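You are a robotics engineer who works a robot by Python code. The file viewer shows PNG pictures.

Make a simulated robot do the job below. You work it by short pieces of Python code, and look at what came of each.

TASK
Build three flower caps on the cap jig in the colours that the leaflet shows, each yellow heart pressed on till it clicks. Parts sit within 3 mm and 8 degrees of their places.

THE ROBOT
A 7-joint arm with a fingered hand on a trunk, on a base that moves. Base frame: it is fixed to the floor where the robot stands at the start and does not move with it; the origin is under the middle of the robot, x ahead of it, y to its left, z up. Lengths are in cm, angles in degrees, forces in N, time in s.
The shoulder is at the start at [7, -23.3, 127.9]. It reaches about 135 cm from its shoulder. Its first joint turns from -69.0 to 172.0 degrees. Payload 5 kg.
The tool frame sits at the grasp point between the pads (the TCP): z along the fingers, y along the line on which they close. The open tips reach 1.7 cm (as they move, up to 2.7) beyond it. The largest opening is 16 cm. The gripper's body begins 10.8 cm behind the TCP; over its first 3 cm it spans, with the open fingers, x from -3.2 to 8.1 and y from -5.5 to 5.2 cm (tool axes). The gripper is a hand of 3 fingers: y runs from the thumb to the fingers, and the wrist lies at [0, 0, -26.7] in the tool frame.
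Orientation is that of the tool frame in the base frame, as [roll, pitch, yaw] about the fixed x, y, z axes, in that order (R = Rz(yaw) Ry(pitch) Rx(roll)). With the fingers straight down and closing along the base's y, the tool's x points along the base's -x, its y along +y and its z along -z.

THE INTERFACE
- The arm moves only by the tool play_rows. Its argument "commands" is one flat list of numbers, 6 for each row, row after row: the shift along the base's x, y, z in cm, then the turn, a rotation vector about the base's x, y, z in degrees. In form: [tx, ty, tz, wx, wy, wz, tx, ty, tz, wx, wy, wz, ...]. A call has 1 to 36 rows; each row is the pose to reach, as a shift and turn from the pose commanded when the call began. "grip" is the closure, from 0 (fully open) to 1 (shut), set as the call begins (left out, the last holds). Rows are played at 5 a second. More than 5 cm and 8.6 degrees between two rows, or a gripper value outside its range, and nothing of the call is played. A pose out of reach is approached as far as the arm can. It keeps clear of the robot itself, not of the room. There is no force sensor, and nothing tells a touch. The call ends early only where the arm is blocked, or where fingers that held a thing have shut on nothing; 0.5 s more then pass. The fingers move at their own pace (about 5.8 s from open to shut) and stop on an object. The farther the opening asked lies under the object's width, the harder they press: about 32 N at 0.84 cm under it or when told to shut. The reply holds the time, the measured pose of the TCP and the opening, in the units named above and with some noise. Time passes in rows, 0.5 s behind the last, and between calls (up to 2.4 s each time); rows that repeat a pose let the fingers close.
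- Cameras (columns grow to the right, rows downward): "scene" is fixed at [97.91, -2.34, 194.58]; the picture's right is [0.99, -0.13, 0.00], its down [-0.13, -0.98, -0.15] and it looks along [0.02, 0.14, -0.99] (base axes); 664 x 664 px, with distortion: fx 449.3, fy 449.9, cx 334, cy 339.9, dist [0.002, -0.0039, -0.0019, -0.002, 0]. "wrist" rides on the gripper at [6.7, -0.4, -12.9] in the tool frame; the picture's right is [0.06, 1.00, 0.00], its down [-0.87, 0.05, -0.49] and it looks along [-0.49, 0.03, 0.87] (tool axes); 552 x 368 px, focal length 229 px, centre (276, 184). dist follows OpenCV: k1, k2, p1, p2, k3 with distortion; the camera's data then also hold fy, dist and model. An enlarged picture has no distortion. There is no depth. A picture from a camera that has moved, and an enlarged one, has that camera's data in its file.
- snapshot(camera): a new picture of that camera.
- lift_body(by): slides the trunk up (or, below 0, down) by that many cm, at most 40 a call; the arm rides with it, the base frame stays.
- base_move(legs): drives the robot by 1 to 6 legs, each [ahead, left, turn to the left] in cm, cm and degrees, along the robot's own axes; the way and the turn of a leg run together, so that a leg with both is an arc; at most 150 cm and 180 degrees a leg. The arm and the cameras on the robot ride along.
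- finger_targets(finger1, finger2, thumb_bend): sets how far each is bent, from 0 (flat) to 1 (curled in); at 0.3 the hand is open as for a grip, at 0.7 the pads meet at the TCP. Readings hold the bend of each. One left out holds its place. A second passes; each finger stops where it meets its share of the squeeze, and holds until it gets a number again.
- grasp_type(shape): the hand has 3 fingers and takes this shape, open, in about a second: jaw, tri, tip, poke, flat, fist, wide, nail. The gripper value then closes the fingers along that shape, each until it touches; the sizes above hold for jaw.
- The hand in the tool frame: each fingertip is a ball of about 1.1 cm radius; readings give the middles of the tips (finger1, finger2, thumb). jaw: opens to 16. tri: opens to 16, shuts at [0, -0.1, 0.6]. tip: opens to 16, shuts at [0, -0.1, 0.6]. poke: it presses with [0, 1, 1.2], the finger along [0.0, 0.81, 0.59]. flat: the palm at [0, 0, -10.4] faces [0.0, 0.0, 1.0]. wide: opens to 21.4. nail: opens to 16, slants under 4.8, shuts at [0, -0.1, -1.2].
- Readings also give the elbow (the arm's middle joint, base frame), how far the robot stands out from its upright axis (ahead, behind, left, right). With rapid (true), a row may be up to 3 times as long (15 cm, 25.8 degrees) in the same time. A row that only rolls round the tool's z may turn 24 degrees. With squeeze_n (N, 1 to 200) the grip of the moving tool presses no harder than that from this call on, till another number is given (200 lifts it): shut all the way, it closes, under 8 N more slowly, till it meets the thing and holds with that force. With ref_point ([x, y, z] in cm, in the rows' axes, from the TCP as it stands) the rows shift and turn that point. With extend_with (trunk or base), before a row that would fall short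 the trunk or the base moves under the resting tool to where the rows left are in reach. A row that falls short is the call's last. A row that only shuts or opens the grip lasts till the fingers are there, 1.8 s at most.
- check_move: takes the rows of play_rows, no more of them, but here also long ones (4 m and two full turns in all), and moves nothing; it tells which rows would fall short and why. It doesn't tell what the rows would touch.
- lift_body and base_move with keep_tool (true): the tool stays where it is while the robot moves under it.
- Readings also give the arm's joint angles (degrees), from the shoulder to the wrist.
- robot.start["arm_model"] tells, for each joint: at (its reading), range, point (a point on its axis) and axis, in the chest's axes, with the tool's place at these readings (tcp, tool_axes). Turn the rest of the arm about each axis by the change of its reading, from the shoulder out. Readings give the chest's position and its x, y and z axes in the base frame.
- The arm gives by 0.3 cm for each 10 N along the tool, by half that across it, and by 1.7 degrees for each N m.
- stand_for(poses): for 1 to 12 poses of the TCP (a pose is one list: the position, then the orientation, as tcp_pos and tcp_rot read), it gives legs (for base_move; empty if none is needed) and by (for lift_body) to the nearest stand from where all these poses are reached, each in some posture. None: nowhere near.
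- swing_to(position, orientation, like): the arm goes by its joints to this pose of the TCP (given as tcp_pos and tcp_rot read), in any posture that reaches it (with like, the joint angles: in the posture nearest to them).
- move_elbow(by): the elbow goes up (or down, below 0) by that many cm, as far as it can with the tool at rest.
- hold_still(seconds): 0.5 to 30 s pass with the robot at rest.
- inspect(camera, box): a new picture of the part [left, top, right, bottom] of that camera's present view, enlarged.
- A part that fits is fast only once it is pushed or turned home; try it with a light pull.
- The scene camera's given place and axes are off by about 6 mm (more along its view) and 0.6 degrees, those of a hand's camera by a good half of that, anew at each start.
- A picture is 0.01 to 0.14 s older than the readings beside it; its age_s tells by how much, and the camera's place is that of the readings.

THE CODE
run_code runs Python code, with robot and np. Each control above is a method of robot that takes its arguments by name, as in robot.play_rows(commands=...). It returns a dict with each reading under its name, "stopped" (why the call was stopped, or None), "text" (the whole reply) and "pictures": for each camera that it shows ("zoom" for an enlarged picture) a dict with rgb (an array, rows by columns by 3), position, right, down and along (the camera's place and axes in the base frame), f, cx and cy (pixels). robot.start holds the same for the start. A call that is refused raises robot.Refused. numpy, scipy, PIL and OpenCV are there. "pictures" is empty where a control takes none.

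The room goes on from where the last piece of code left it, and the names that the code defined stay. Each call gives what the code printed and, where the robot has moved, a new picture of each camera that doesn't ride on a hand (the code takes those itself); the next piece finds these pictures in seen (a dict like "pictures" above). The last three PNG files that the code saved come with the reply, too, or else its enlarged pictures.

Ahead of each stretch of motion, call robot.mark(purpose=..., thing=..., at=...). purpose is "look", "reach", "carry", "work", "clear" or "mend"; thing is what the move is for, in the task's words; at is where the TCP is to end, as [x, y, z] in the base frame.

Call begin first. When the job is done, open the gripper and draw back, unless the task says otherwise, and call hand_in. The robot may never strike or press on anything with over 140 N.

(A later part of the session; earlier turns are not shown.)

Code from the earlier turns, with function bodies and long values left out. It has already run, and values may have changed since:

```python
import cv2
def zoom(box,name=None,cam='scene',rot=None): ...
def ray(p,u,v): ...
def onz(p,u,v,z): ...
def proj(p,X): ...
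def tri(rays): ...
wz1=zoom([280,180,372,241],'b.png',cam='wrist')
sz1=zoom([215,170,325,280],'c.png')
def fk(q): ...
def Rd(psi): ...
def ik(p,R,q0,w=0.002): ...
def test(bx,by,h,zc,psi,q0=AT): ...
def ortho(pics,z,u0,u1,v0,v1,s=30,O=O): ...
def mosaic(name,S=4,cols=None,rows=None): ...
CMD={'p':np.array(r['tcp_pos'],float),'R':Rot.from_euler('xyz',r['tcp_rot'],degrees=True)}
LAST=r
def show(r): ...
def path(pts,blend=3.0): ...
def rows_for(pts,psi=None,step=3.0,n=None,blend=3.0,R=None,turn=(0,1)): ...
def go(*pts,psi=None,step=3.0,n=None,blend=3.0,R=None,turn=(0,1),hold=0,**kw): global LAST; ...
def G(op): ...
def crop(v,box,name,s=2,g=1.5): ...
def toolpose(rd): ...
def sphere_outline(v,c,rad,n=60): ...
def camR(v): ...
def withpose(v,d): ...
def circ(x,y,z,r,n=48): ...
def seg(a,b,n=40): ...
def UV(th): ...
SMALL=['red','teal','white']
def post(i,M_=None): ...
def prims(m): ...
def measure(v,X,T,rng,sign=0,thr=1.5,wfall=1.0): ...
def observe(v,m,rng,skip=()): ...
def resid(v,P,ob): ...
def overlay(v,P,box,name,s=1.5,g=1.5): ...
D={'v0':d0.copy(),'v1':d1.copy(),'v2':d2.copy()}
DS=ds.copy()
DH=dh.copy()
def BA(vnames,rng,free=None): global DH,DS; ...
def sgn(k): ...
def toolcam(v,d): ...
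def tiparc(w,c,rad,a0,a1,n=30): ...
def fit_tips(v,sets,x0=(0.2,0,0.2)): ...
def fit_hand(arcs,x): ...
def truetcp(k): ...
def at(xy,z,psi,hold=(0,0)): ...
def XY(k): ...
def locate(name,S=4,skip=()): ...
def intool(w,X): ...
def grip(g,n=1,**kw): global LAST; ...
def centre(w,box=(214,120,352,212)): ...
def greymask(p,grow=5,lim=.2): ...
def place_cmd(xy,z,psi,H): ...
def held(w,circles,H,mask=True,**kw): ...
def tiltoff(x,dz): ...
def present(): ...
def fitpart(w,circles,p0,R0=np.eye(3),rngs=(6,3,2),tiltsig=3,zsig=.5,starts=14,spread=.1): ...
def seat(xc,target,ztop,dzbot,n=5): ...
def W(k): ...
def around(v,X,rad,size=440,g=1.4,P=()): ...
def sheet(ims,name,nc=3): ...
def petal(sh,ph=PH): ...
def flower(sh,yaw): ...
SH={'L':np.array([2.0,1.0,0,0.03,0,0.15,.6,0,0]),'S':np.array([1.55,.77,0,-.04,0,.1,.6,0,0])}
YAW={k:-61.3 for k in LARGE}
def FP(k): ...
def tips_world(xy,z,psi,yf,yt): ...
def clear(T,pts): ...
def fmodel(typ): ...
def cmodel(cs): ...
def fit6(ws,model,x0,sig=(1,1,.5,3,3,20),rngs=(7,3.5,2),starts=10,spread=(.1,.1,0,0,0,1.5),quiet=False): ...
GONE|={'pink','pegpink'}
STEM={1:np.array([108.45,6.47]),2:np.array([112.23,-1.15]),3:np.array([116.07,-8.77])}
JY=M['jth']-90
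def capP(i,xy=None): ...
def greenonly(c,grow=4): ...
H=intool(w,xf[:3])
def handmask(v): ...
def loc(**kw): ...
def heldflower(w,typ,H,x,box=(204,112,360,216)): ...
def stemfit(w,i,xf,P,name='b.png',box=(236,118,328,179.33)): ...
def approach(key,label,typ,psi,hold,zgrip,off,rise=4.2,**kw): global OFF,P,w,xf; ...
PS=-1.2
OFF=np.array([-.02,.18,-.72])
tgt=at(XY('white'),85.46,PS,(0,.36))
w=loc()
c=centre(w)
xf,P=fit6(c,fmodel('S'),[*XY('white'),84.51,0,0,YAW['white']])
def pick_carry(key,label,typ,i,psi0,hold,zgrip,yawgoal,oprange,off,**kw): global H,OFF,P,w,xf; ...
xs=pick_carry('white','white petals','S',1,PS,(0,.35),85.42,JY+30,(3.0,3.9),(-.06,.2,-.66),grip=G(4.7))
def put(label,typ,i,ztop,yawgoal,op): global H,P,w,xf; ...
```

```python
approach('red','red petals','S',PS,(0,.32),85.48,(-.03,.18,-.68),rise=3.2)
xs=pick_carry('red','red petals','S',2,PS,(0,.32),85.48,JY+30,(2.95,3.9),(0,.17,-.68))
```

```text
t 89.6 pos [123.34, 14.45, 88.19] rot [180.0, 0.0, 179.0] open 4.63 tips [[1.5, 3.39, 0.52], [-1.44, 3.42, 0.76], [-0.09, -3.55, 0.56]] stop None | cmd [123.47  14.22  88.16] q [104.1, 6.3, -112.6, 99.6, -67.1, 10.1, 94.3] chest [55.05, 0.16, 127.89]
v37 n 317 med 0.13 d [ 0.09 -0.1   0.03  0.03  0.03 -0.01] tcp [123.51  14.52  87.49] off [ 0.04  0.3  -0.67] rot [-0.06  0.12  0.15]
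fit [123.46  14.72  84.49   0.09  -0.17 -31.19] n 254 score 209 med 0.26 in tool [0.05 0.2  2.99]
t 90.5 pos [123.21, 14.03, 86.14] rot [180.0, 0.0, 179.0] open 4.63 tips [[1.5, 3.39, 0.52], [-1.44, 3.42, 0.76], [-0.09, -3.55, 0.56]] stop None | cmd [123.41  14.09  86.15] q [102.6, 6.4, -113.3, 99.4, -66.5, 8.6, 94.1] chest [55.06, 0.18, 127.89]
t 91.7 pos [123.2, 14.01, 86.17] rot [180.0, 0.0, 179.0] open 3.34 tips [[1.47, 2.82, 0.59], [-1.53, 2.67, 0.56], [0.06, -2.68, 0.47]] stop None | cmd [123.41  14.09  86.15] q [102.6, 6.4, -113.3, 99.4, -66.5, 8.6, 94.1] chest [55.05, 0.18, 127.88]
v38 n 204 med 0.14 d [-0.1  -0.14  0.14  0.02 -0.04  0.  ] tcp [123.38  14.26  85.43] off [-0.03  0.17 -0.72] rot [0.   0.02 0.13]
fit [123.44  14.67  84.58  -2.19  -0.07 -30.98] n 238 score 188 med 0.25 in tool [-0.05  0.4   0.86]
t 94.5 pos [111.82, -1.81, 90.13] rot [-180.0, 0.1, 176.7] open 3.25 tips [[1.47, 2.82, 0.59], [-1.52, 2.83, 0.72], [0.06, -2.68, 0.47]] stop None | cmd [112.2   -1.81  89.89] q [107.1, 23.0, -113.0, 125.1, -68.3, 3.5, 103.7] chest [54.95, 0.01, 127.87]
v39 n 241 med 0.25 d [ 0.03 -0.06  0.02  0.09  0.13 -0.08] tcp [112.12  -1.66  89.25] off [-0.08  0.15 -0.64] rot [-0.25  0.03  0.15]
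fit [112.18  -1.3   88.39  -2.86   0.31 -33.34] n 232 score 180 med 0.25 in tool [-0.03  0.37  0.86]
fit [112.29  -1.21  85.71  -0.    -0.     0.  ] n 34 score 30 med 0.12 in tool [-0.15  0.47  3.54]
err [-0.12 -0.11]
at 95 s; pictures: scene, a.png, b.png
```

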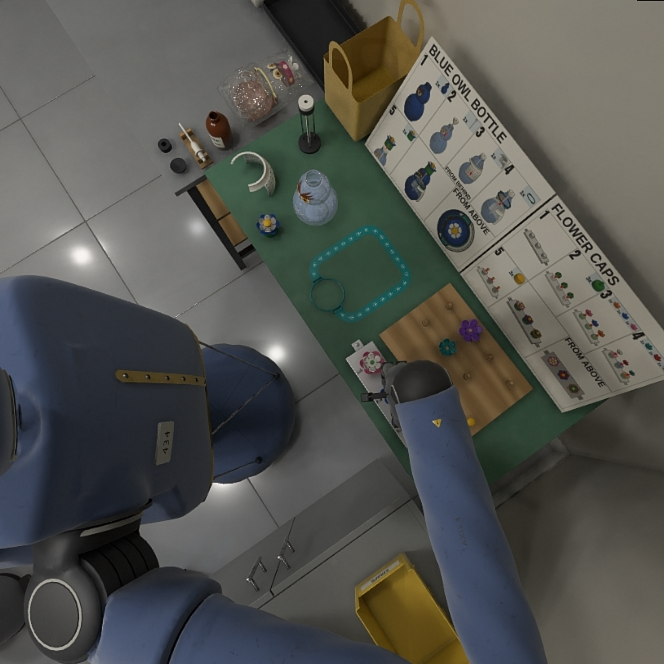

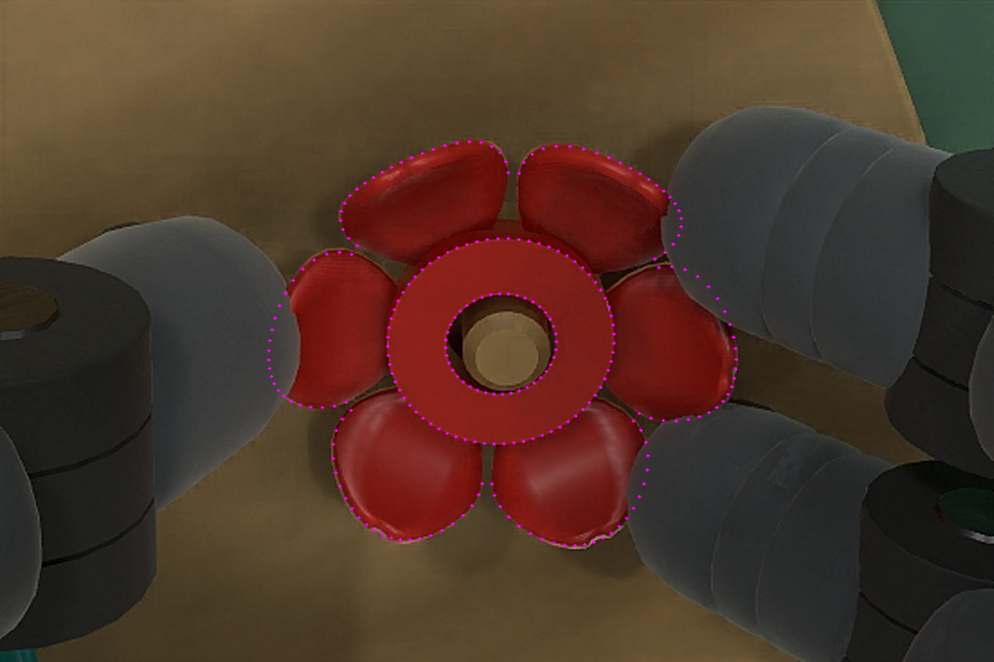

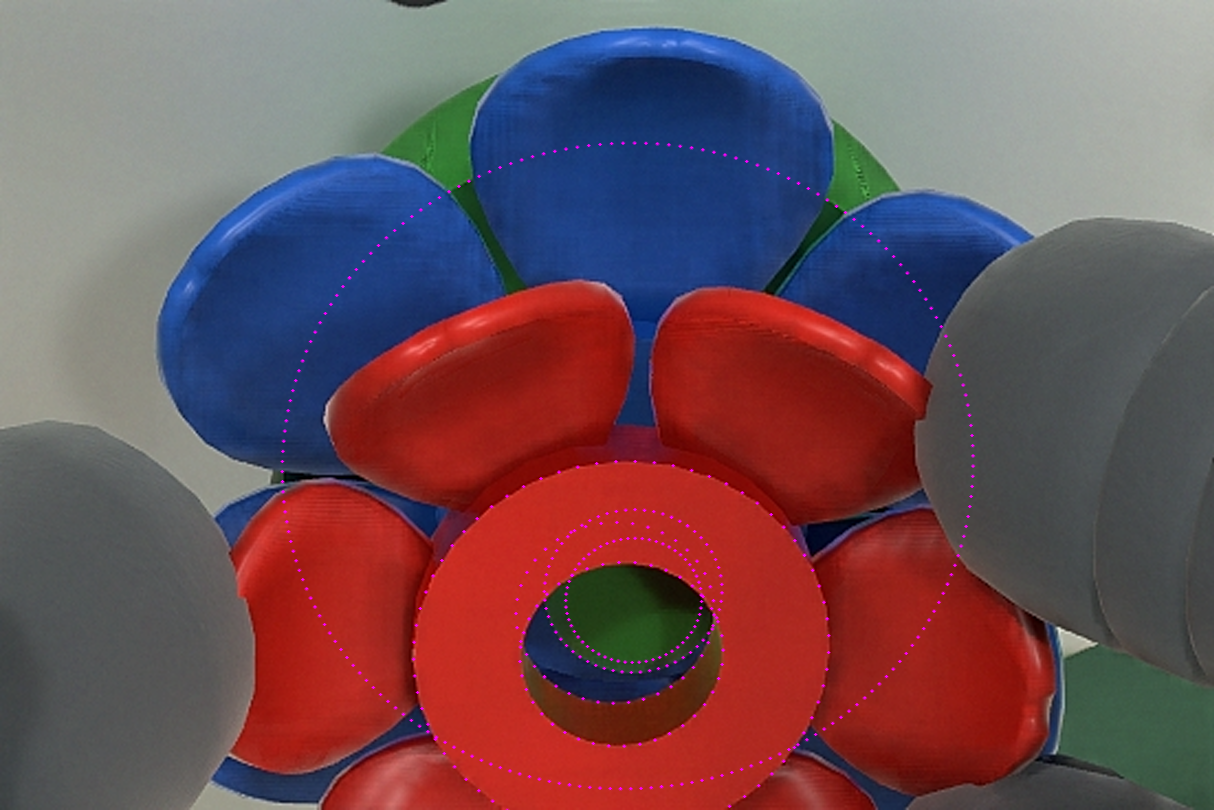

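```python
put('red petals','S',2,87.33,JY+30,4.7)
```

```text
t 95.9 pos [112.03, -1.61, 89.14] rot [179.9, 0.1, 176.7] open 3.25 tips [[1.47, 2.82, 0.59], [-1.46, 2.82, 0.54], [0.06, -2.68, 0.47]] stop None | cmd [112.32  -1.69  88.83] q [106.7, 22.7, -114.0, 124.6, -67.3, 2.8, 103.4] chest [54.9, 0.01, 127.89]
v40 n 224 med 0.25 d [-0.04 -0.12  0.01  0.08 -0.1  -0.05] tcp [112.27  -1.52  88.35] off [-0.06  0.17 -0.48] rot [-0.14  0.03  0.19]
fit [112.32  -1.16  87.49  -2.55   0.3  -33.29] n 231 score 176 med 0.27 in tool [-0.04  0.36  0.86]
t 97.2 pos [112.22, -1.62, 88.97] rot [-180.0, 0.1, 176.7] open 4.8 tips [[1.59, 3.5, 0.67], [-1.53, 3.59, 0.59], [-0.07, -3.5, 0.54]] stop None | cmd [112.32  -1.69  88.83] q [106.7, 22.6, -114.1, 124.6, -67.4, 2.8, 103.4] chest [54.94, 0.01, 127.88]
v41 n 248 med 0.28 d [-0.09 -0.09 -0.02  0.08 -0.04 -0.06] tcp [112.28  -1.53  88.22] off [-0.04  0.16 -0.61] rot [-0.23  0.04  0.17]
fit [112.23  -1.29  86.79   0.07   0.18 -31.03] n 237 score 190 med 0.27 in tool [0.06 0.25 1.44]
at 97 s; pictures: scene, c.png, b.png
```

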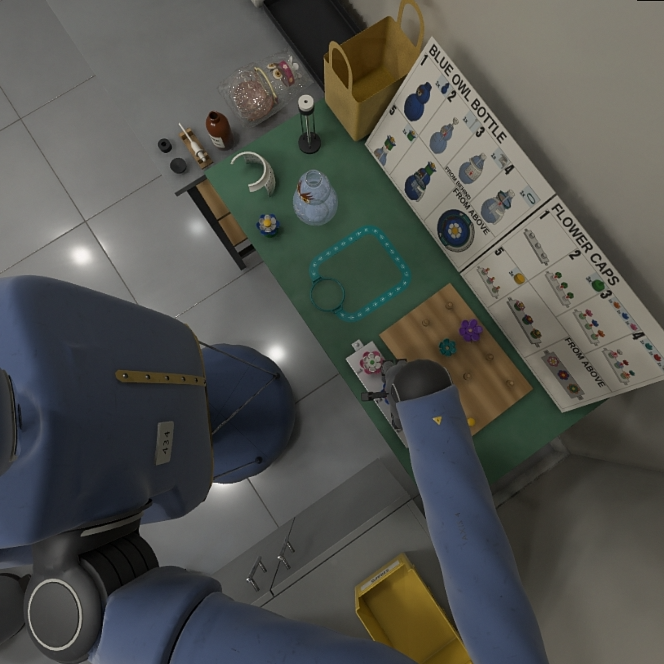

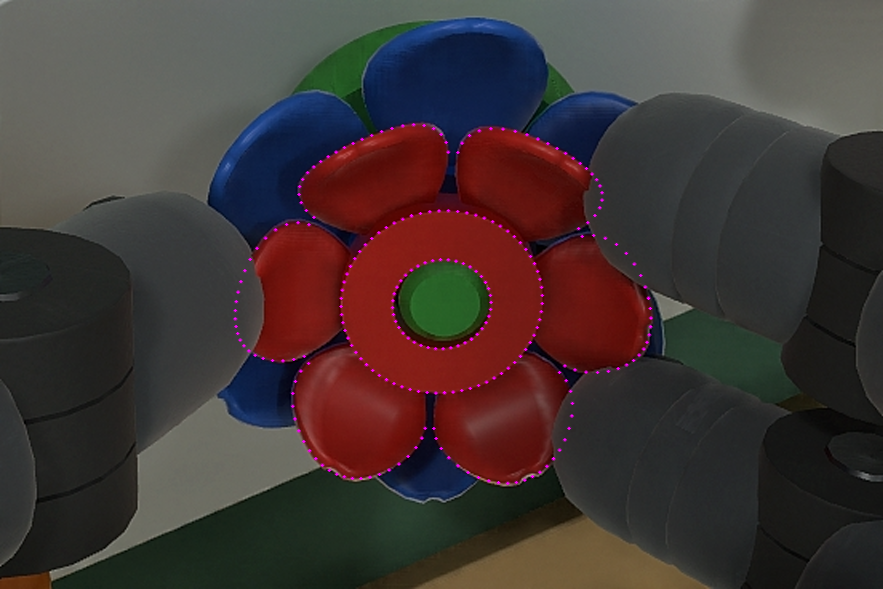

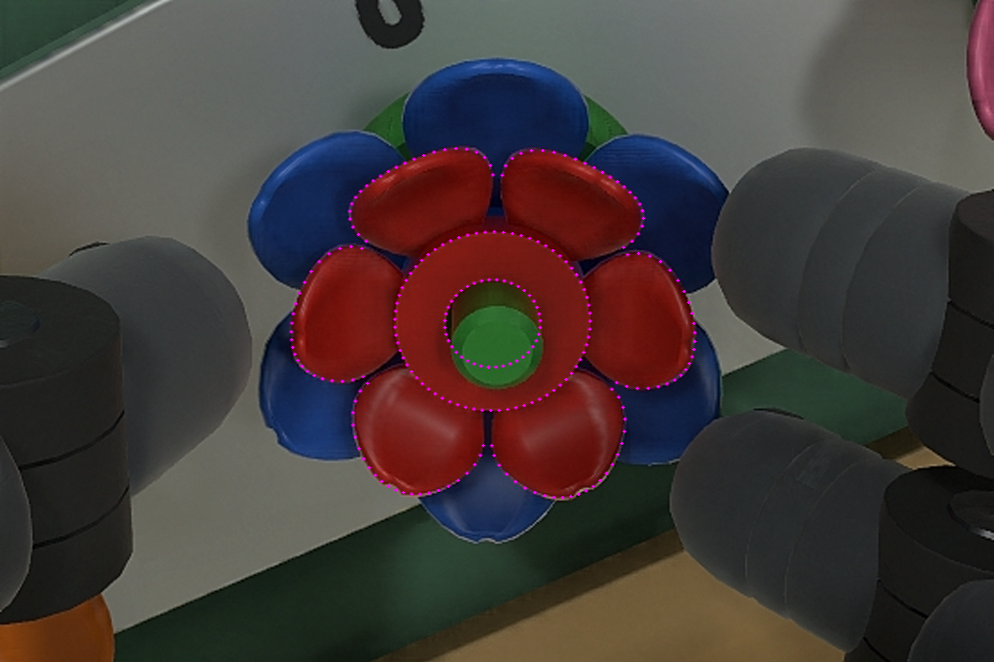

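```python
approach('teal','teal petals','S',PS,(0,.32),85.48,(0,.2,-.68),rise=3.2)
xs=pick_carry('teal','teal petals','S',3,PS,(0,.32),85.48,JY+30,(2.95,3.9),(-.04,.15,-.66))
```

```text
t 99.6 pos [127.24, 7.29, 88.37] rot [180.0, 0.0, 178.5] open 4.76 tips [[1.59, 3.5, 0.67], [-1.5, 3.36, 0.6], [-0.07, -3.5, 0.54]] stop None | cmd [127.4    7.24  88.16] q [104.4, 12.5, -114.3, 99.4, -67.0, 10.3, 88.3] chest [55.05, -0.05, 127.92]
v42 n 330 med 0.11 d [-0.06 -0.03  0.14  0.05  0.1   0.01] tcp [127.43   7.36  87.45] off [ 0.03  0.12 -0.71] rot [-0.04  0.13 -0.39]
fit [127.42   7.76  84.49   0.05  -0.11 -31.21] n 254 score 208 med 0.28 in tool [0.01 0.41 2.97]
t 100.7 pos [127.21, 7.35, 86.42] rot [179.9, 0.1, 178.5] open 4.76 tips [[1.59, 3.5, 0.67], [-1.5, 3.36, 0.6], [-0.07, -3.5, 0.54]] stop None | cmd [127.38   7.31  86.19] q [103.5, 12.1, -115.4, 99.2, -65.7, 9.2, 88.4] chest [55.06, -0.05, 127.87]
t 102.2 pos [127.22, 7.38, 86.39] rot [179.9, 0.1, 178.5] open 3.36 tips [[1.43, 2.77, 0.65], [-1.53, 2.87, 0.61], [0.02, -2.7, 0.49]] stop None | cmd [127.38   7.31  86.19] q [103.5, 12.1, -115.4, 99.1, -65.8, 9.2, 88.4] chest [55.05, -0.06, 127.87]
v43 n 262 med 0.15 d [-0.09 -0.14  0.15  0.13  0.12 -0.04] tcp [127.3    7.45  85.52] off [-0.08  0.14 -0.66] rot [ 0.01  0.05 -0.36]
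fit [127.35   7.83  84.52  -1.7   -0.2  -30.12] n 233 score 182 med 0.27 in tool [-0.04  0.38  1.  ]
t 105.1 pos [115.73, -9.26, 90.12] rot [179.9, 0.0, 175.6] open 3.3 tips [[1.43, 2.77, 0.65], [-1.53, 2.87, 0.61], [0.02, -2.7, 0.49]] stop None | cmd [116.03  -9.29  90.01] q [108.7, 30.7, -116.5, 123.5, -67.7, 4.2, 95.1] chest [54.91, 0.03, 127.99]
v44 n 217 med 0.14 d [-0.1  -0.07  0.01  0.03 -0.05 -0.01] tcp [115.94  -9.18  89.29] off [-0.1   0.11 -0.72] rot [-0.26  0.01 -0.07]
fit [116.    -8.79  88.3   -1.76  -0.2  -32.99] n 237 score 181 med 0.28 in tool [-0.03  0.39  0.99]
fit [116.07  -8.87  85.71  -0.    -0.     0.  ] n 30 score 27 med 0.12 in tool [-0.11  0.33  3.58]
err [-0.07  0.06]
at 105 s; pictures: scene, a.png, b.png
```

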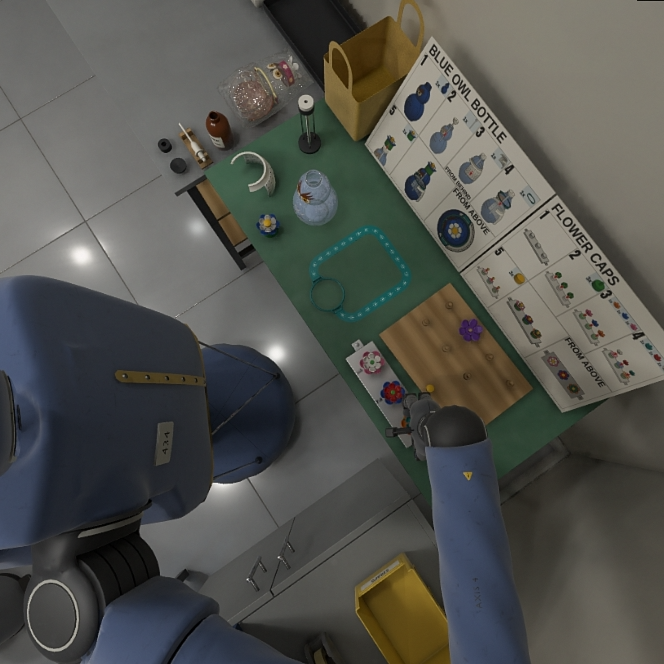

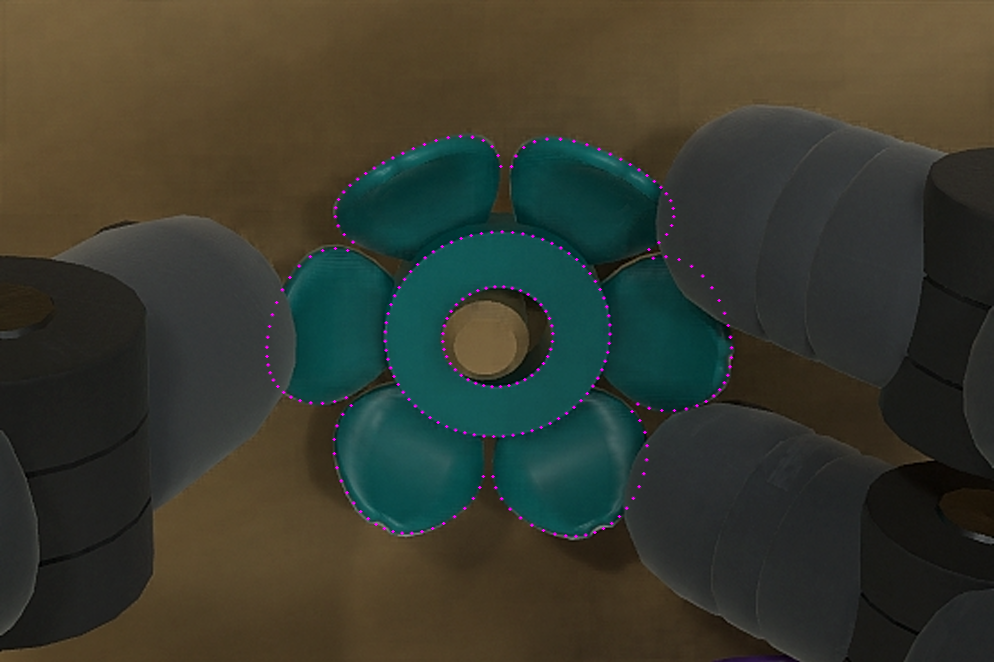

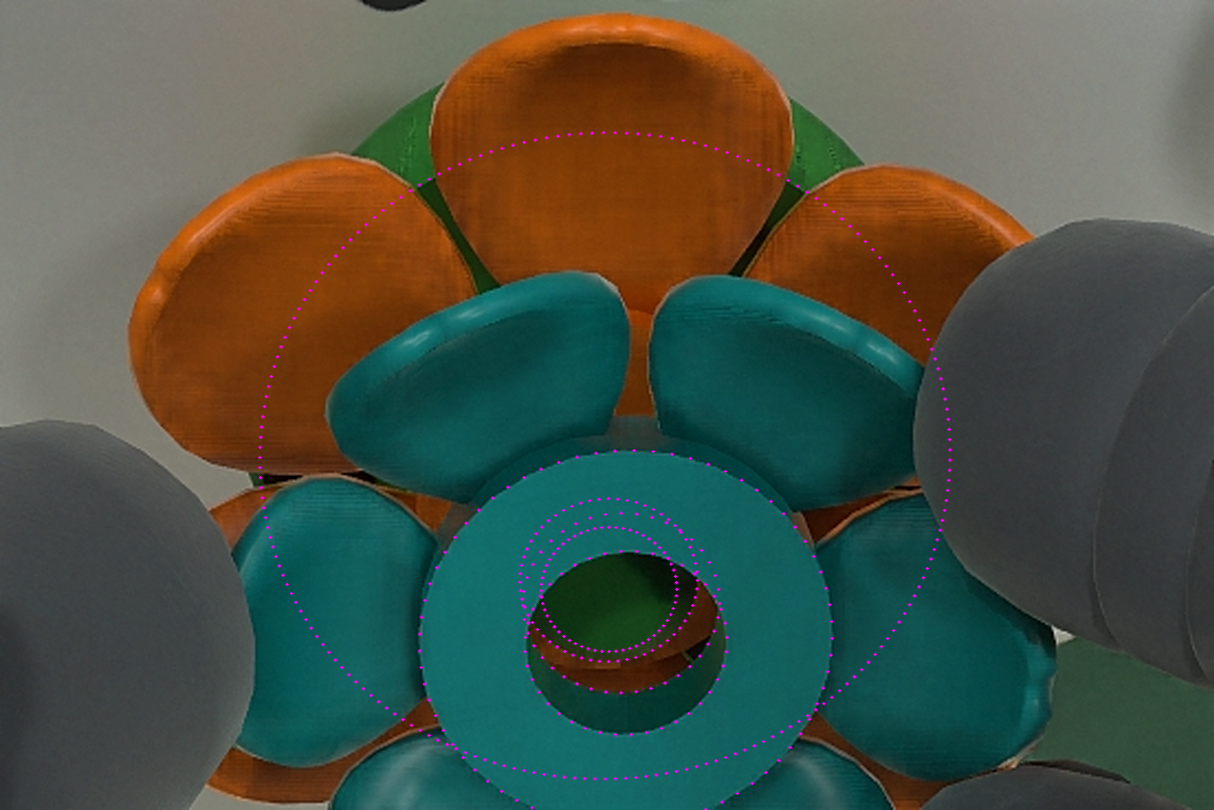

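```python
put('teal petals','S',3,87.38,JY+30,4.5)
wa=withpose(wz1,DH+D['v0']);sa=withpose(sz1,DS)
for v in (wa,sa): v['fl']=v['rgb'].astype(np.float32)
X,e=tri([ray(sa,315.5,317.5),ray(wa,237.5,177.5)]);print(X,e)
xh,Ph=fit6([wa,sa],cmodel([(0,.92,-1,50)]),[*X,0,0,0],sig=(1,1,1,.01,.01,.01))
xS,PS_=fit6([wa,sa],fmodel('S')[:2],[xh[0],xh[1],xh[2]-1,0,0,-33],sig=(1,1,1,.01,.01,30),spread=(.05,.05,.1,0,0,8))
xL,PL_=fit6([wa,sa],fmodel('L')[:1],[xh[0],xh[1],xh[2]-1.5,0,0,xS[5]-30],sig=(1,1,1,.01,.01,30),spread=(.05,.05,.1,0,0,3))
def HP(k): return [circ(*XY(k),83.95,.92)[0],circ(*XY(k),82.97,.92)[0],np.array([[*XY(k),z] for z in (84.05,84.15,84.25)])]
sheet([around(wa,X,4,500,P=Ph+PS_+PL_),around(sa,X,4,500,P=Ph+PS_+PL_)]+[around(W(v),[*XY(k),83.7],2,500,P=HP(k)) for v,k in [('v3','h3'),('v19','h2'),('v22','h3'),('v14','h1')]],'c.png')
```

```text
t 106.2 pos [115.88, -9.38, 89.24] rot [179.9, 0.0, 175.6] open 3.3 tips [[1.43, 2.77, 0.65], [-1.53, 2.87, 0.61], [0.02, -2.7, 0.49]] stop None | cmd [116.1   -9.35  89.1 ] q [107.9, 30.6, -116.8, 123.2, -67.5, 3.4, 94.8] chest [54.91, 0.0, 127.99]
v45 n 206 med 0.20 d [-0.07 -0.12  0.07  0.05 -0.05  0.  ] tcp [116.04  -9.23  88.47] off [-0.06  0.13 -0.63] rot [-0.33  0.1  -0.06]
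fit [116.1   -8.84  87.48  -1.7   -0.   -32.83] n 236 score 180 med 0.25 in tool [-0.03  0.39  0.99]
t 107.4 pos [115.87, -9.38, 89.27] rot [179.9, 0.0, 175.6] open 4.26 tips [[1.42, 3.31, 0.75], [-1.48, 3.32, 0.59], [0.0, -3.33, 0.49]] stop None | cmd [116.1   -9.35  89.1 ] q [107.9, 30.6, -116.8, 123.2, -67.5, 3.4, 94.8] chest [54.91, 0.0, 127.99]
v46 n 210 med 0.21 d [-0.07 -0.15  0.09  0.07 -0.05 -0.01] tcp [116.02  -9.23  88.46] off [-0.08  0.13 -0.64] rot [-0.33  0.12 -0.05]
fit [116.09  -8.88  86.77  -0.13   0.23 -31.12] n 242 score 188 med 0.26 in tool [-0.04  0.36  1.69]
[87.57 44.14 86.76] [np.float64(0.008970163505240875), np.float64(0.0089701635052525)]
fit [87.58 44.14 86.81  0.   -0.    0.  ] n 73 score 58 med 0.12 in tool 
fit [ 87.57  44.14  85.87   0.    -0.   -33.34] n 411 score 347 med 0.15 in tool 
fit [ 87.57  44.14  85.33  -0.     0.   -63.23] n 278 score 192 med 0.39 in tool
at 107 s; pictures: scene, b.png, c.png
```

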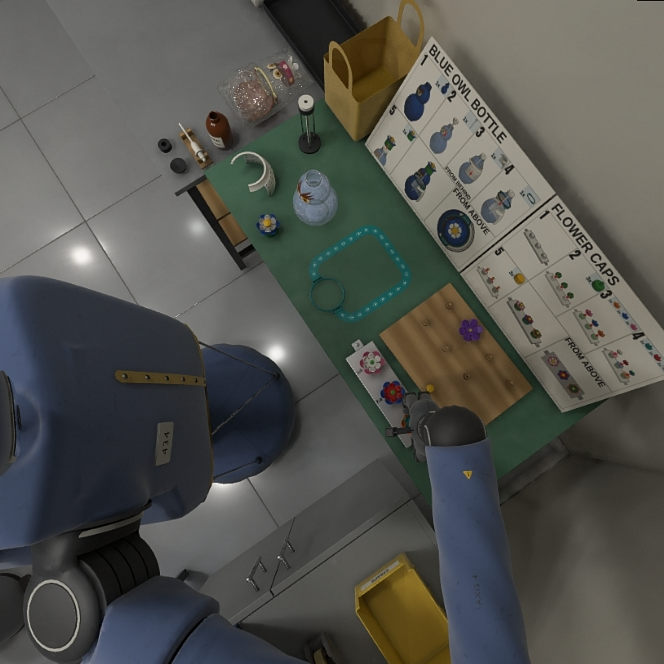

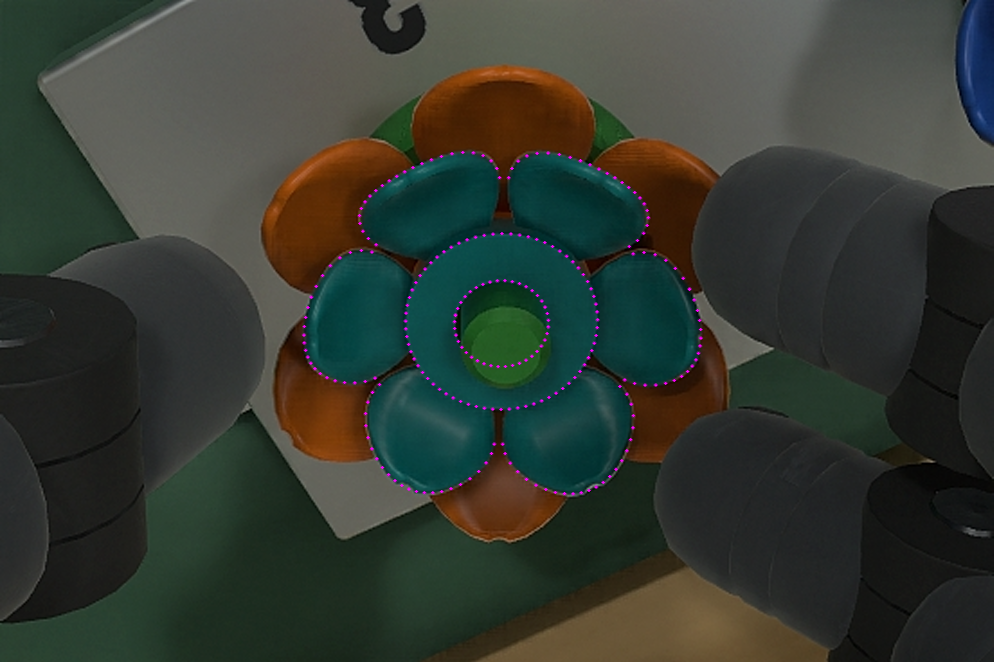

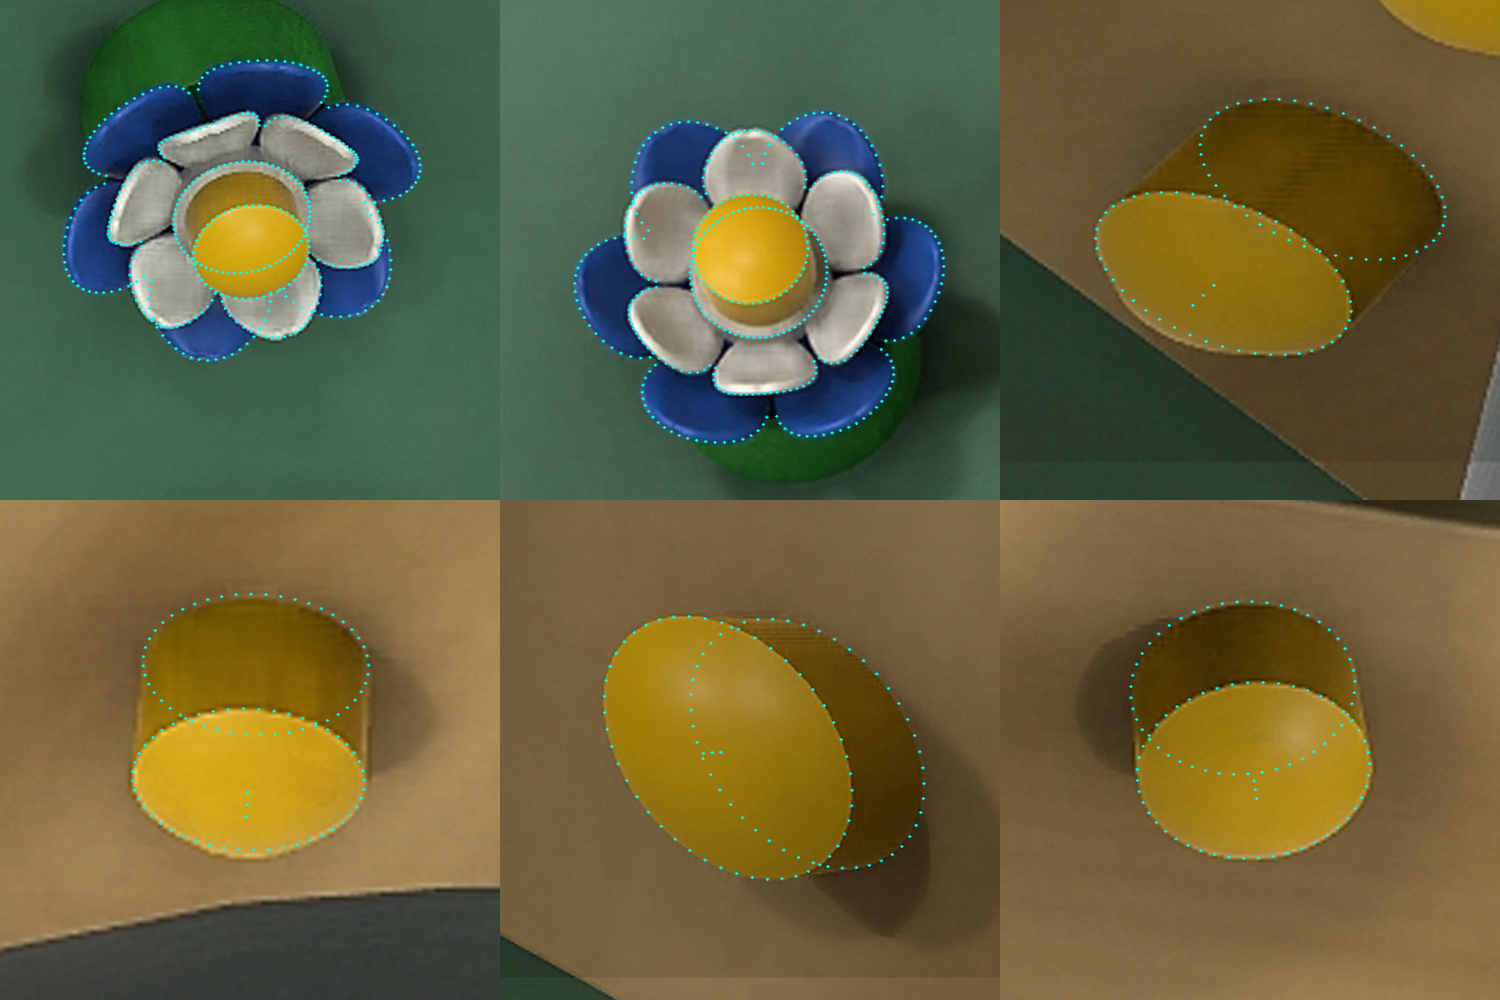

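```python
PH_=-32.5
HM=cmodel([(0,.92,0,90)])
OFF=np.array([0,.15,-.68]);tgt=at(XY('h1'),84.75,PH_,(0,.48))
robot.mark(purpose='reach',thing='yellow heart',at=tgt.tolist())
go(CMD['p']+[0,0,2.8],tgt+[0,0,5.4],tgt+[0,0,2.0],psi=PH_,blend=1.8,n=10,turn=(.15,.95))
w=loc();c=centre(w)
xh,P=fit6(c,HM,[*XY('h1'),83.94,0,0,0],sig=(1,1,.02,.1,.1,.01))
overlay(w,present()+P,[0,0,2208,1472],'a.png',.55)
```

```text
t 109.8 pos [121.44, -2.14, 87.65] rot [-180.0, 0.3, 147.5] open 4.32 tips [[1.42, 3.31, 0.75], [-1.48, 3.32, 0.59], [0.0, -3.33, 0.49]] stop None | cmd [121.58  -2.08  87.43] q [104.3, 22.9, -114.2, 112.6, -68.2, 4.7, 121.1] chest [55.02, 0.05, 127.75]
v47 n 287 med 0.16 d [-0.04 -0.1   0.06  0.02  0.04 -0.07] tcp [121.57  -2.04  86.77] off [-0.01  0.05 -0.66] rot [-0.22 -0.12  0.05]
fit [121.84  -1.53  83.95  -0.01  -0.01  -0.  ] n 90 score 85 med 0.11 in tool [0.05 0.58 2.82]
at 110 s; pictures: scene, a.png
```

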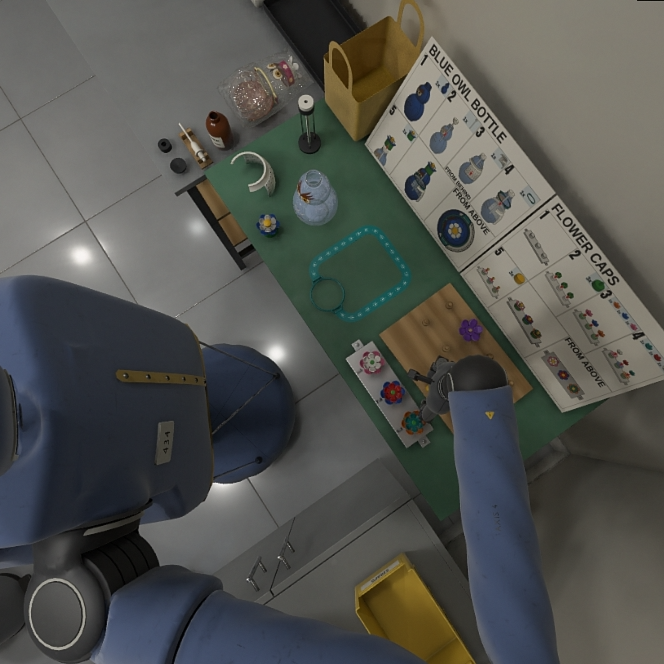

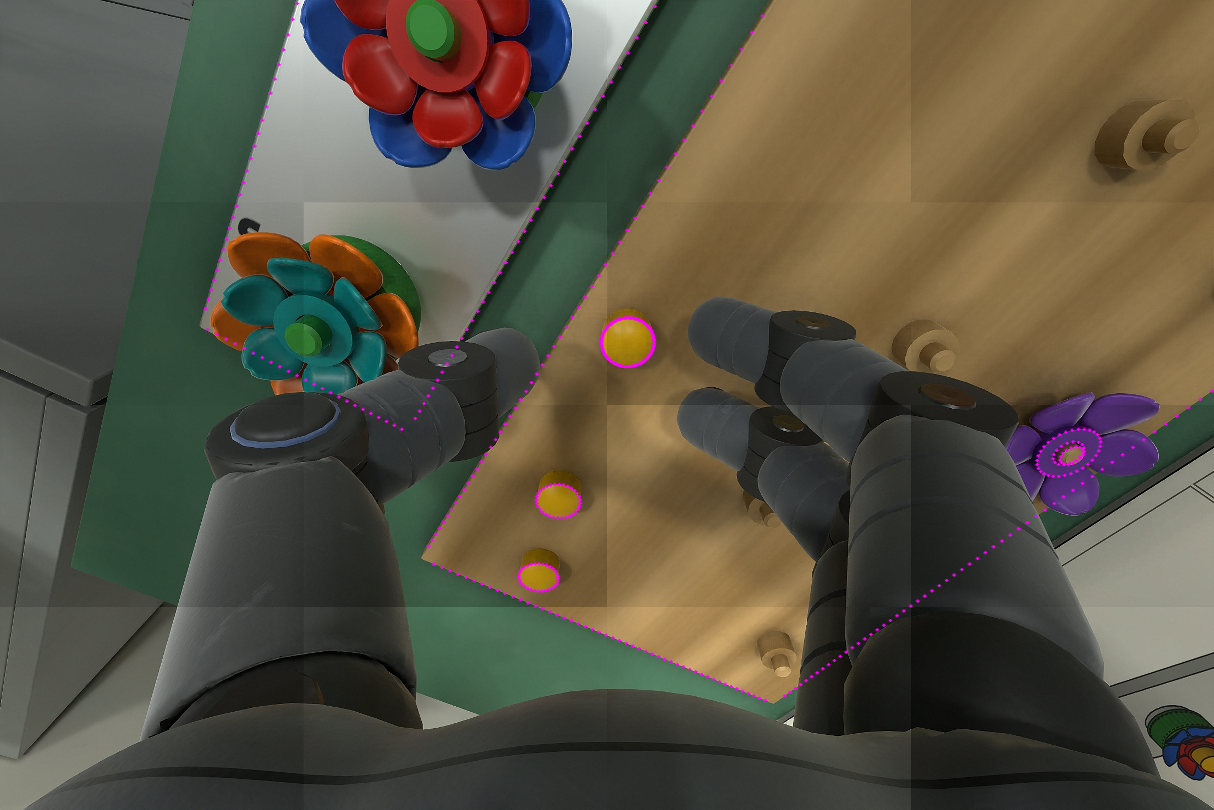

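```python
def on_toolx(w,u,v,x):
    o,d=ray(w,u,v);p,R=w['tcp'];o=R.T@(o-p);d=R.T@d;return o+d*(x-o[0])/d[0]
for x_ in (1.25,1.4): print('DIP',on_toolx(w,447/.55,357/.55,x_),on_toolx(w,399/.55,362/.55,x_-.08))
for x_ in (1.6,1.9): print('PIP',on_toolx(w,283/.55,420/.55,x_),on_toolx(w,206/.55,448/.55,x_-.3))
X=np.vstack([flower(SH['L'],-61.7)[0]+[*STEM[3],86.24],flower(SH['S'],-31.1)[0]+[*STEM[3],86.77]])
Xt=np.array([intool(w,q) for q in X])-[0,0,2.02]
def dseg(P,a,b): t=np.clip((P-a)@(b-a)/((b-a)@(b-a)),0,1);return np.linalg.norm(P-a-t[:,None]*(b-a),axis=1).min()
a=np.array([0,-3.33,.5]);b=on_toolx(w,447/.55,357/.55,1.3)*[0,1,1];c_=on_toolx(w,283/.55,420/.55,1.7)*[0,1,1]
print(dseg(Xt,a,b)-1.25,dseg(Xt,b,c_)-1.4,dseg(Xt,c_,c_+1e-3)-1.9,Xt[Xt[:,1].argmax()])
```

```text
DIP [ 1.25 -4.34 -1.77] [ 1.17 -5.47 -2.06]
DIP [ 1.4  -4.23 -2.09] [ 1.32 -5.34 -2.37]
PIP [ 1.6  -6.24 -5.67] [ 1.3  -7.34 -6.26]
PIP [ 1.9  -5.91 -6.13] [ 1.6  -6.97 -6.66]
0.3818151380363073 0.1061857528744623 1.5351035889031732 [ 0.94 -5.74 -1.92]
at 110 s; pictures: none, as the robot has not moved
```

```python
OFF=w['tcp'][0]-CMD['p']
go(at(xh[:2],84.72,PH_,(0,.48)),n=5,grip=G(2.1))
r=grip(1,n=2,squeeze_n=5);GONE.add('h1')
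w=loc();c=centre(w,(240,130,332,191.33))
def heartmodel(w,x):
    X,T=circ(0,0,-.95,.92,120);d=(w['position']-x[:3])[:2];d/=np.linalg.norm(d);s=(X[:,:2]@d)/.92>.35
    return HM+[(X[s],T[s],0)]
xh,P=fit6(c,heartmodel(w,xh),[*xh[:3],0,0,0],sig=(1,1,.3,6,6,.01),rngs=(12,6,3,2))
overlay(c,P,[0,0,552,368],'a.png',2.2,1.2)
```

```text
t 111.1 pos [121.37, -1.86, 85.67] rot [179.9, 0.2, 147.5] open 2.11 tips [[1.43, 2.02, 0.57], [-1.5, 2.13, 0.58], [-0.05, -2.16, 0.46]] stop None | cmd [121.59  -1.98  85.38] q [102.7, 22.5, -114.6, 111.9, -67.6, 3.2, 120.7] chest [55.0, 0.04, 127.76]
t 112.9 pos [121.35, -2.02, 85.51] rot [179.9, 0.3, 147.5] open 0.89 tips [[1.49, 0.88, 0.42], [-1.42, 0.94, 0.6], [-0.01, -1.96, 0.52]] stop None | cmd [121.59  -1.98  85.38] q [102.7, 22.5, -114.7, 111.9, -67.7, 3.2, 120.7] chest [54.99, 0.02, 127.75]
v48 n 209 med 0.17 d [ 0.13 -0.1   0.03  0.09  0.04 -0.08] tcp [121.59  -1.88  84.79] off [-0.01  0.1  -0.6 ] rot [-0.09 -0.17  0.06]
fit [121.83  -1.59  84.03   5.98   5.7    0.  ] n 68 score 38 med 0.55 in tool [-0.05  0.37  0.75]
at 113 s; pictures: scene, a.png
```

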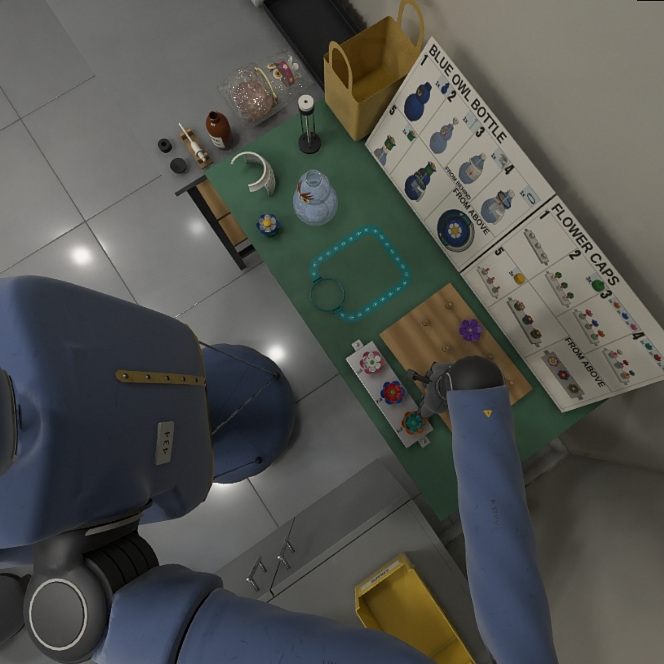

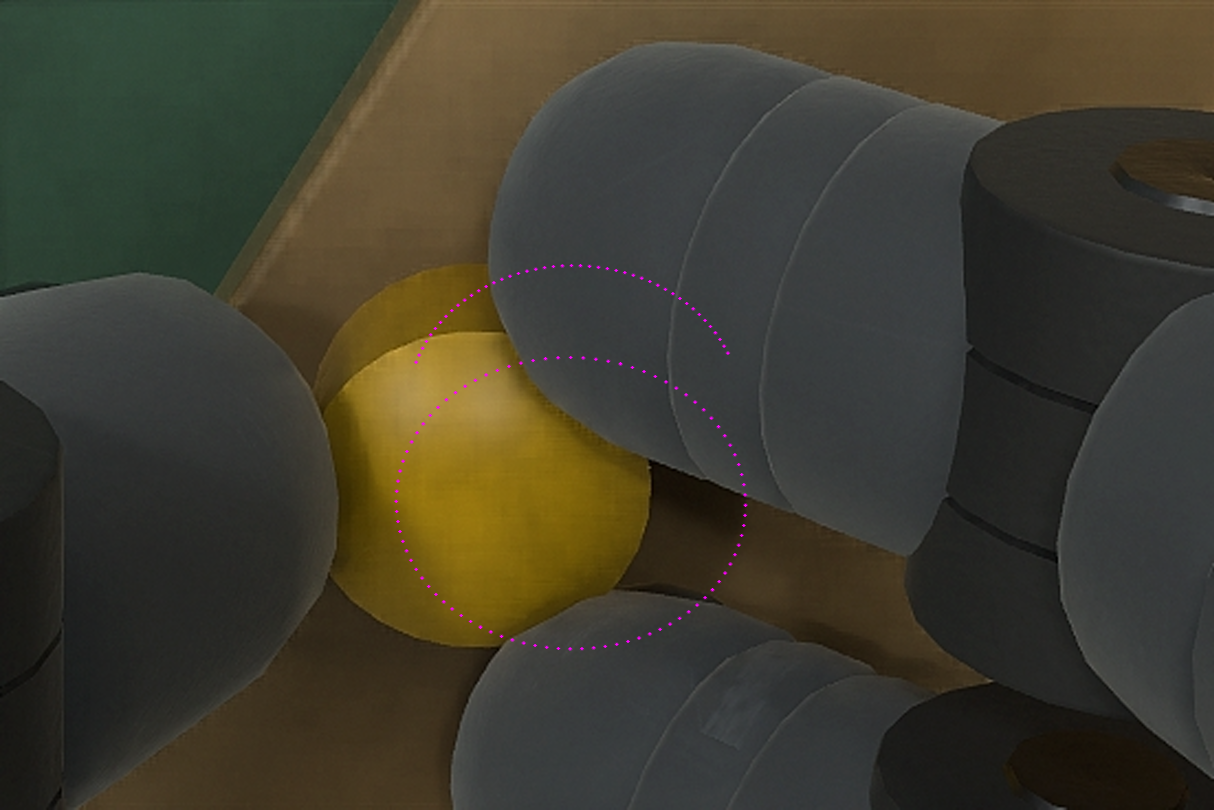

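```python
def heartfit(w,H,name='a.png',zsig=.3,box=(240,130,332,191.33),tilt=8):
    c=centre(w,box);p,R=w['tcp'];x0=np.r_[p+R@H,0,0,0]
    a=cv2.GaussianBlur(c['rgb'],(0,0),1).astype(float)
    yel=((a[...,2]<.33*a[...,0])&(a[...,1]>.62*a[...,0])&(a[...,1]<1.0*a[...,0])&(a[...,0]>30)).astype(np.uint8)
    yel=cv2.morphologyEx(yel,cv2.MORPH_OPEN,np.ones((7,7),np.uint8))
    m=np.zeros(yel.shape,np.uint8)
    for i,f_ in enumerate(LAST['fingertips']):
        f_=np.array(f_);b=f_+([0,2,-1.8] if i<2 else [0,-1.2,-2.3])
        q=np.vstack([proj(c,sphere_outline(c,p+R@t,1+.2*(i==2))) for t in (f_,b)]).astype(np.int32);cv2.fillConvexPoly(m,cv2.convexHull(q),1)
    mx=a.max(2);grey=((mx-a.min(2)<.25*mx+2)&(cv2.dilate(m,np.ones((25,25),np.uint8))>0)).astype(np.uint8)
    c['mask']=(cv2.dilate(grey,np.ones((17,17),np.uint8))>0)|~(cv2.dilate(yel,np.ones((25,25),np.uint8))>0)
    x,P=fit6(c,heartmodel(w,x0),x0,sig=(1,1,zsig,tilt,tilt,.01),rngs=(12,6,3,2),starts=14)
    overlay(c,P,[0,0,552,368],name,2,1.2);return x,P,c
HM=cmodel([(0,.92,0,160)])
xh,P,c=heartfit(w,np.array([0,-.12,.84]),zsig=.03)
xh2,P,c=heartfit(w,np.array([0,-.12,.84]),'b.png')
```

```text
fit [121.54  -2.    83.97  -0.07  -0.01  -0.  ] n 84 score 81 med 0.09 in tool [-0.03 -0.13  0.82]
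fit [121.54  -1.99  83.99   0.2    0.01  -0.  ] n 83 score 81 med 0.10 in tool [-0.02 -0.13  0.8 ]
at 113 s; pictures: a.png, b.png
```

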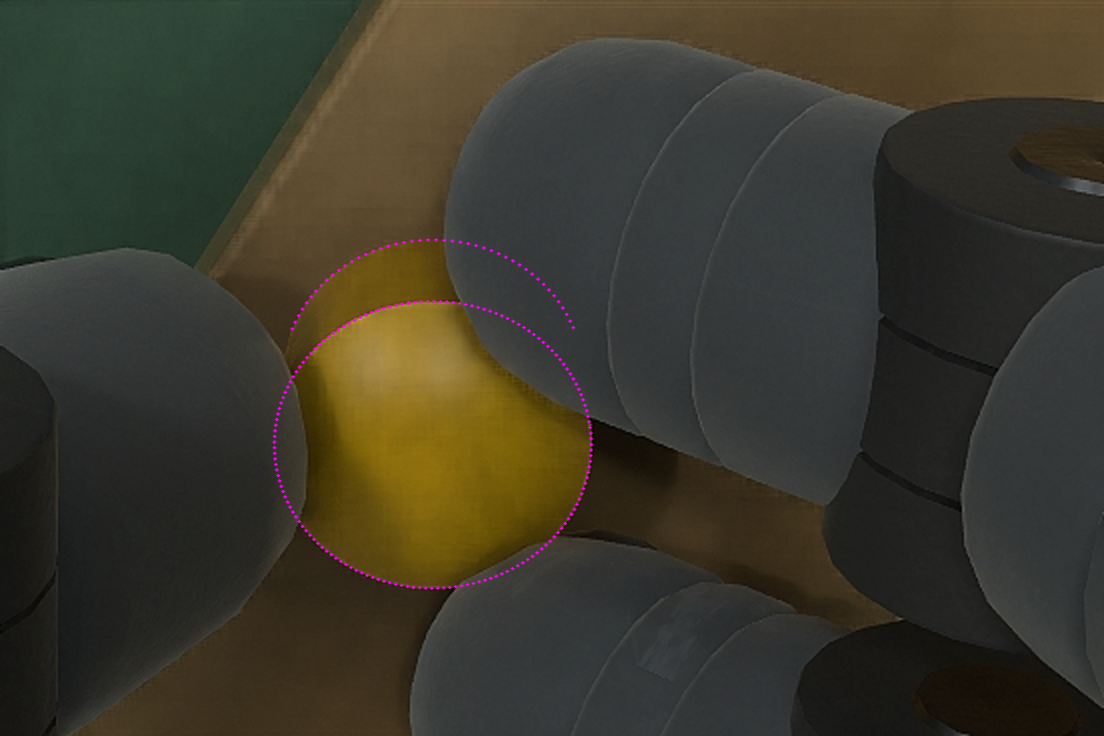

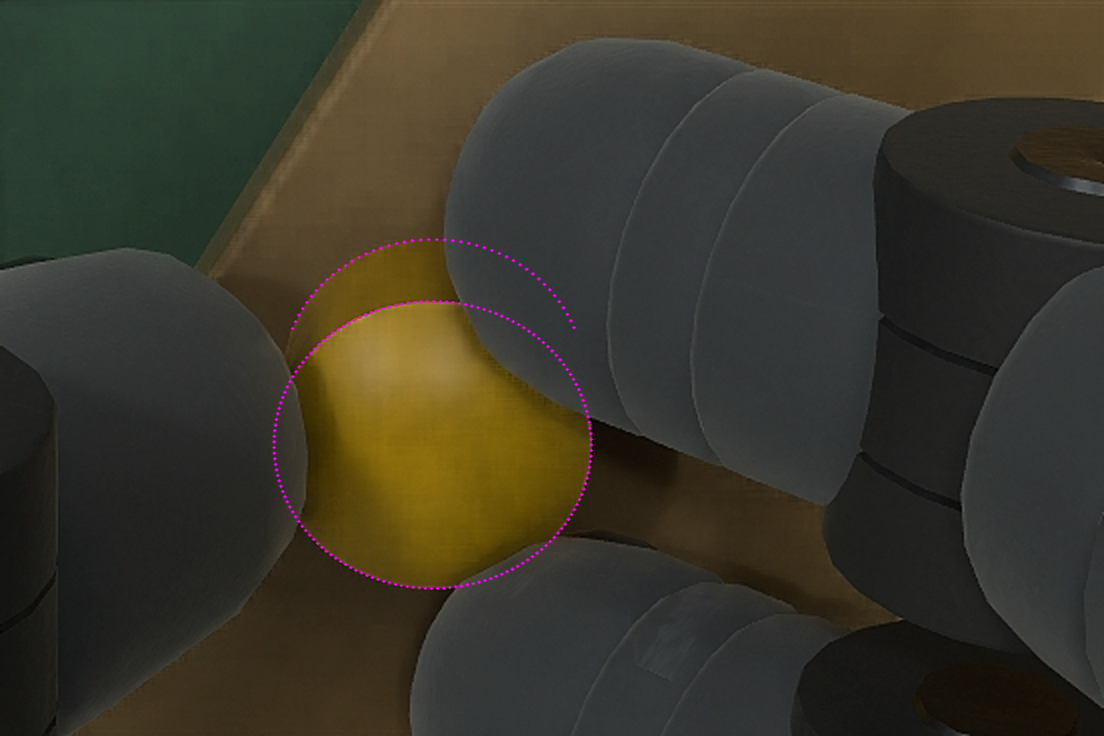

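```python
H=intool(w,xh[:3]);OFF=np.array([-.06,.13,-.68]);STEM[1]=np.array([108.46,6.41]);psi=-33.6
robot.mark(purpose='carry',thing='yellow heart',at=place_cmd(STEM[1],87.72,psi,H).tolist())
hv=place_cmd(STEM[1],88.8,psi,H)
go(CMD['p']+[0,0,6.2],hv+[0,0,1.5],hv,psi=psi,blend=2.2,step=2.4,turn=(.2,.9))
w=loc();xh,P,c=heartfit(w,H,zsig=.05)
def smallfit(w,i,yaw,name='b.png',z=86.77,zsig=.01,tilt=.05,extra=()):
    c=centre(w,(214,105,352,197));p,R=w['tcp'];m=np.zeros((368,552),np.uint8)
    for j,f_ in enumerate(LAST['fingertips']):
        f_=np.array(f_);b=f_+([0,3,-2.7] if j<2 else [0,-2.4,-4.6])
        q=np.vstack([proj(c,sphere_outline(c,p+R@t,1.08+.2*(j==2))) for t in (f_,b)]).astype(np.int32);cv2.fillConvexPoly(m,cv2.convexHull(q),1)
    q=np.vstack([proj(c,circ(xh[0],xh[1],xh[2]+dz,1.0)[0]) for dz in (0,-.95)]).astype(np.int32);cv2.fillConvexPoly(m,cv2.convexHull(q),1)
    c['mask']=m>0
    x,P=fit6(c,fmodel('S')[:2],[*STEM[i],z,0,0,yaw],sig=(1,1,zsig,tilt,tilt,20))
    g=dict(c);g['mask']=c['mask']|greenonly(c,2)['mask']
    xs,Ps=fit6(g,cmodel([(0,2.1,0,300)]),[*x[:2],x[2]-1.06,0,0,0],sig=(.3,.3,.005,.01,.01,.01),rngs=(5,3,2),starts=1)
    overlay(c,P+[Ps[0][::4]]+list(extra),[0,0,552,368],name,2.2,1.2);return x,xs
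xS,xs=smallfit(w,1,-33.8,extra=P)
print('heart bottom',xh[:2]+tiltoff(xh,-.95))
```

```text
t 116.2 pos [108.38, 6.42, 90.24] rot [179.8, -0.1, 146.5] open 0.69 tips [[1.45, 0.83, 0.72], [-1.42, 0.94, 0.6], [-0.01, -1.96, 0.52]] stop None | cmd [108.57   6.4   90.3 ] q [104.9, 14.6, -108.5, 124.1, -70.0, 3.6, 142.0] chest [54.93, -0.08, 127.72]
v49 n 194 med 0.13 d [-0.05 -0.05 -0.04  0.11  0.05 -0.13] tcp [108.66   6.38  89.57] off [ 0.09 -0.02 -0.72] rot [0.15 0.18 0.2 ]
fit [108.59   6.28  88.75  -0.32  -0.62  -0.  ] n 31 score 30 med 0.08 in tool [-0.   -0.12  0.82]
fit [108.45   6.28  86.77   0.     0.   -34.22] n 71 score 51 med 0.33 in tool [ 0.1  -0.19  2.8 ]
fit [108.47   6.27  85.71   0.     0.     0.  ] n 1 score 1 med 0.01 in tool [ 0.08 -0.2   3.86]
heart bottom [108.6    6.27]
at 116 s; pictures: scene, a.png, b.png
```

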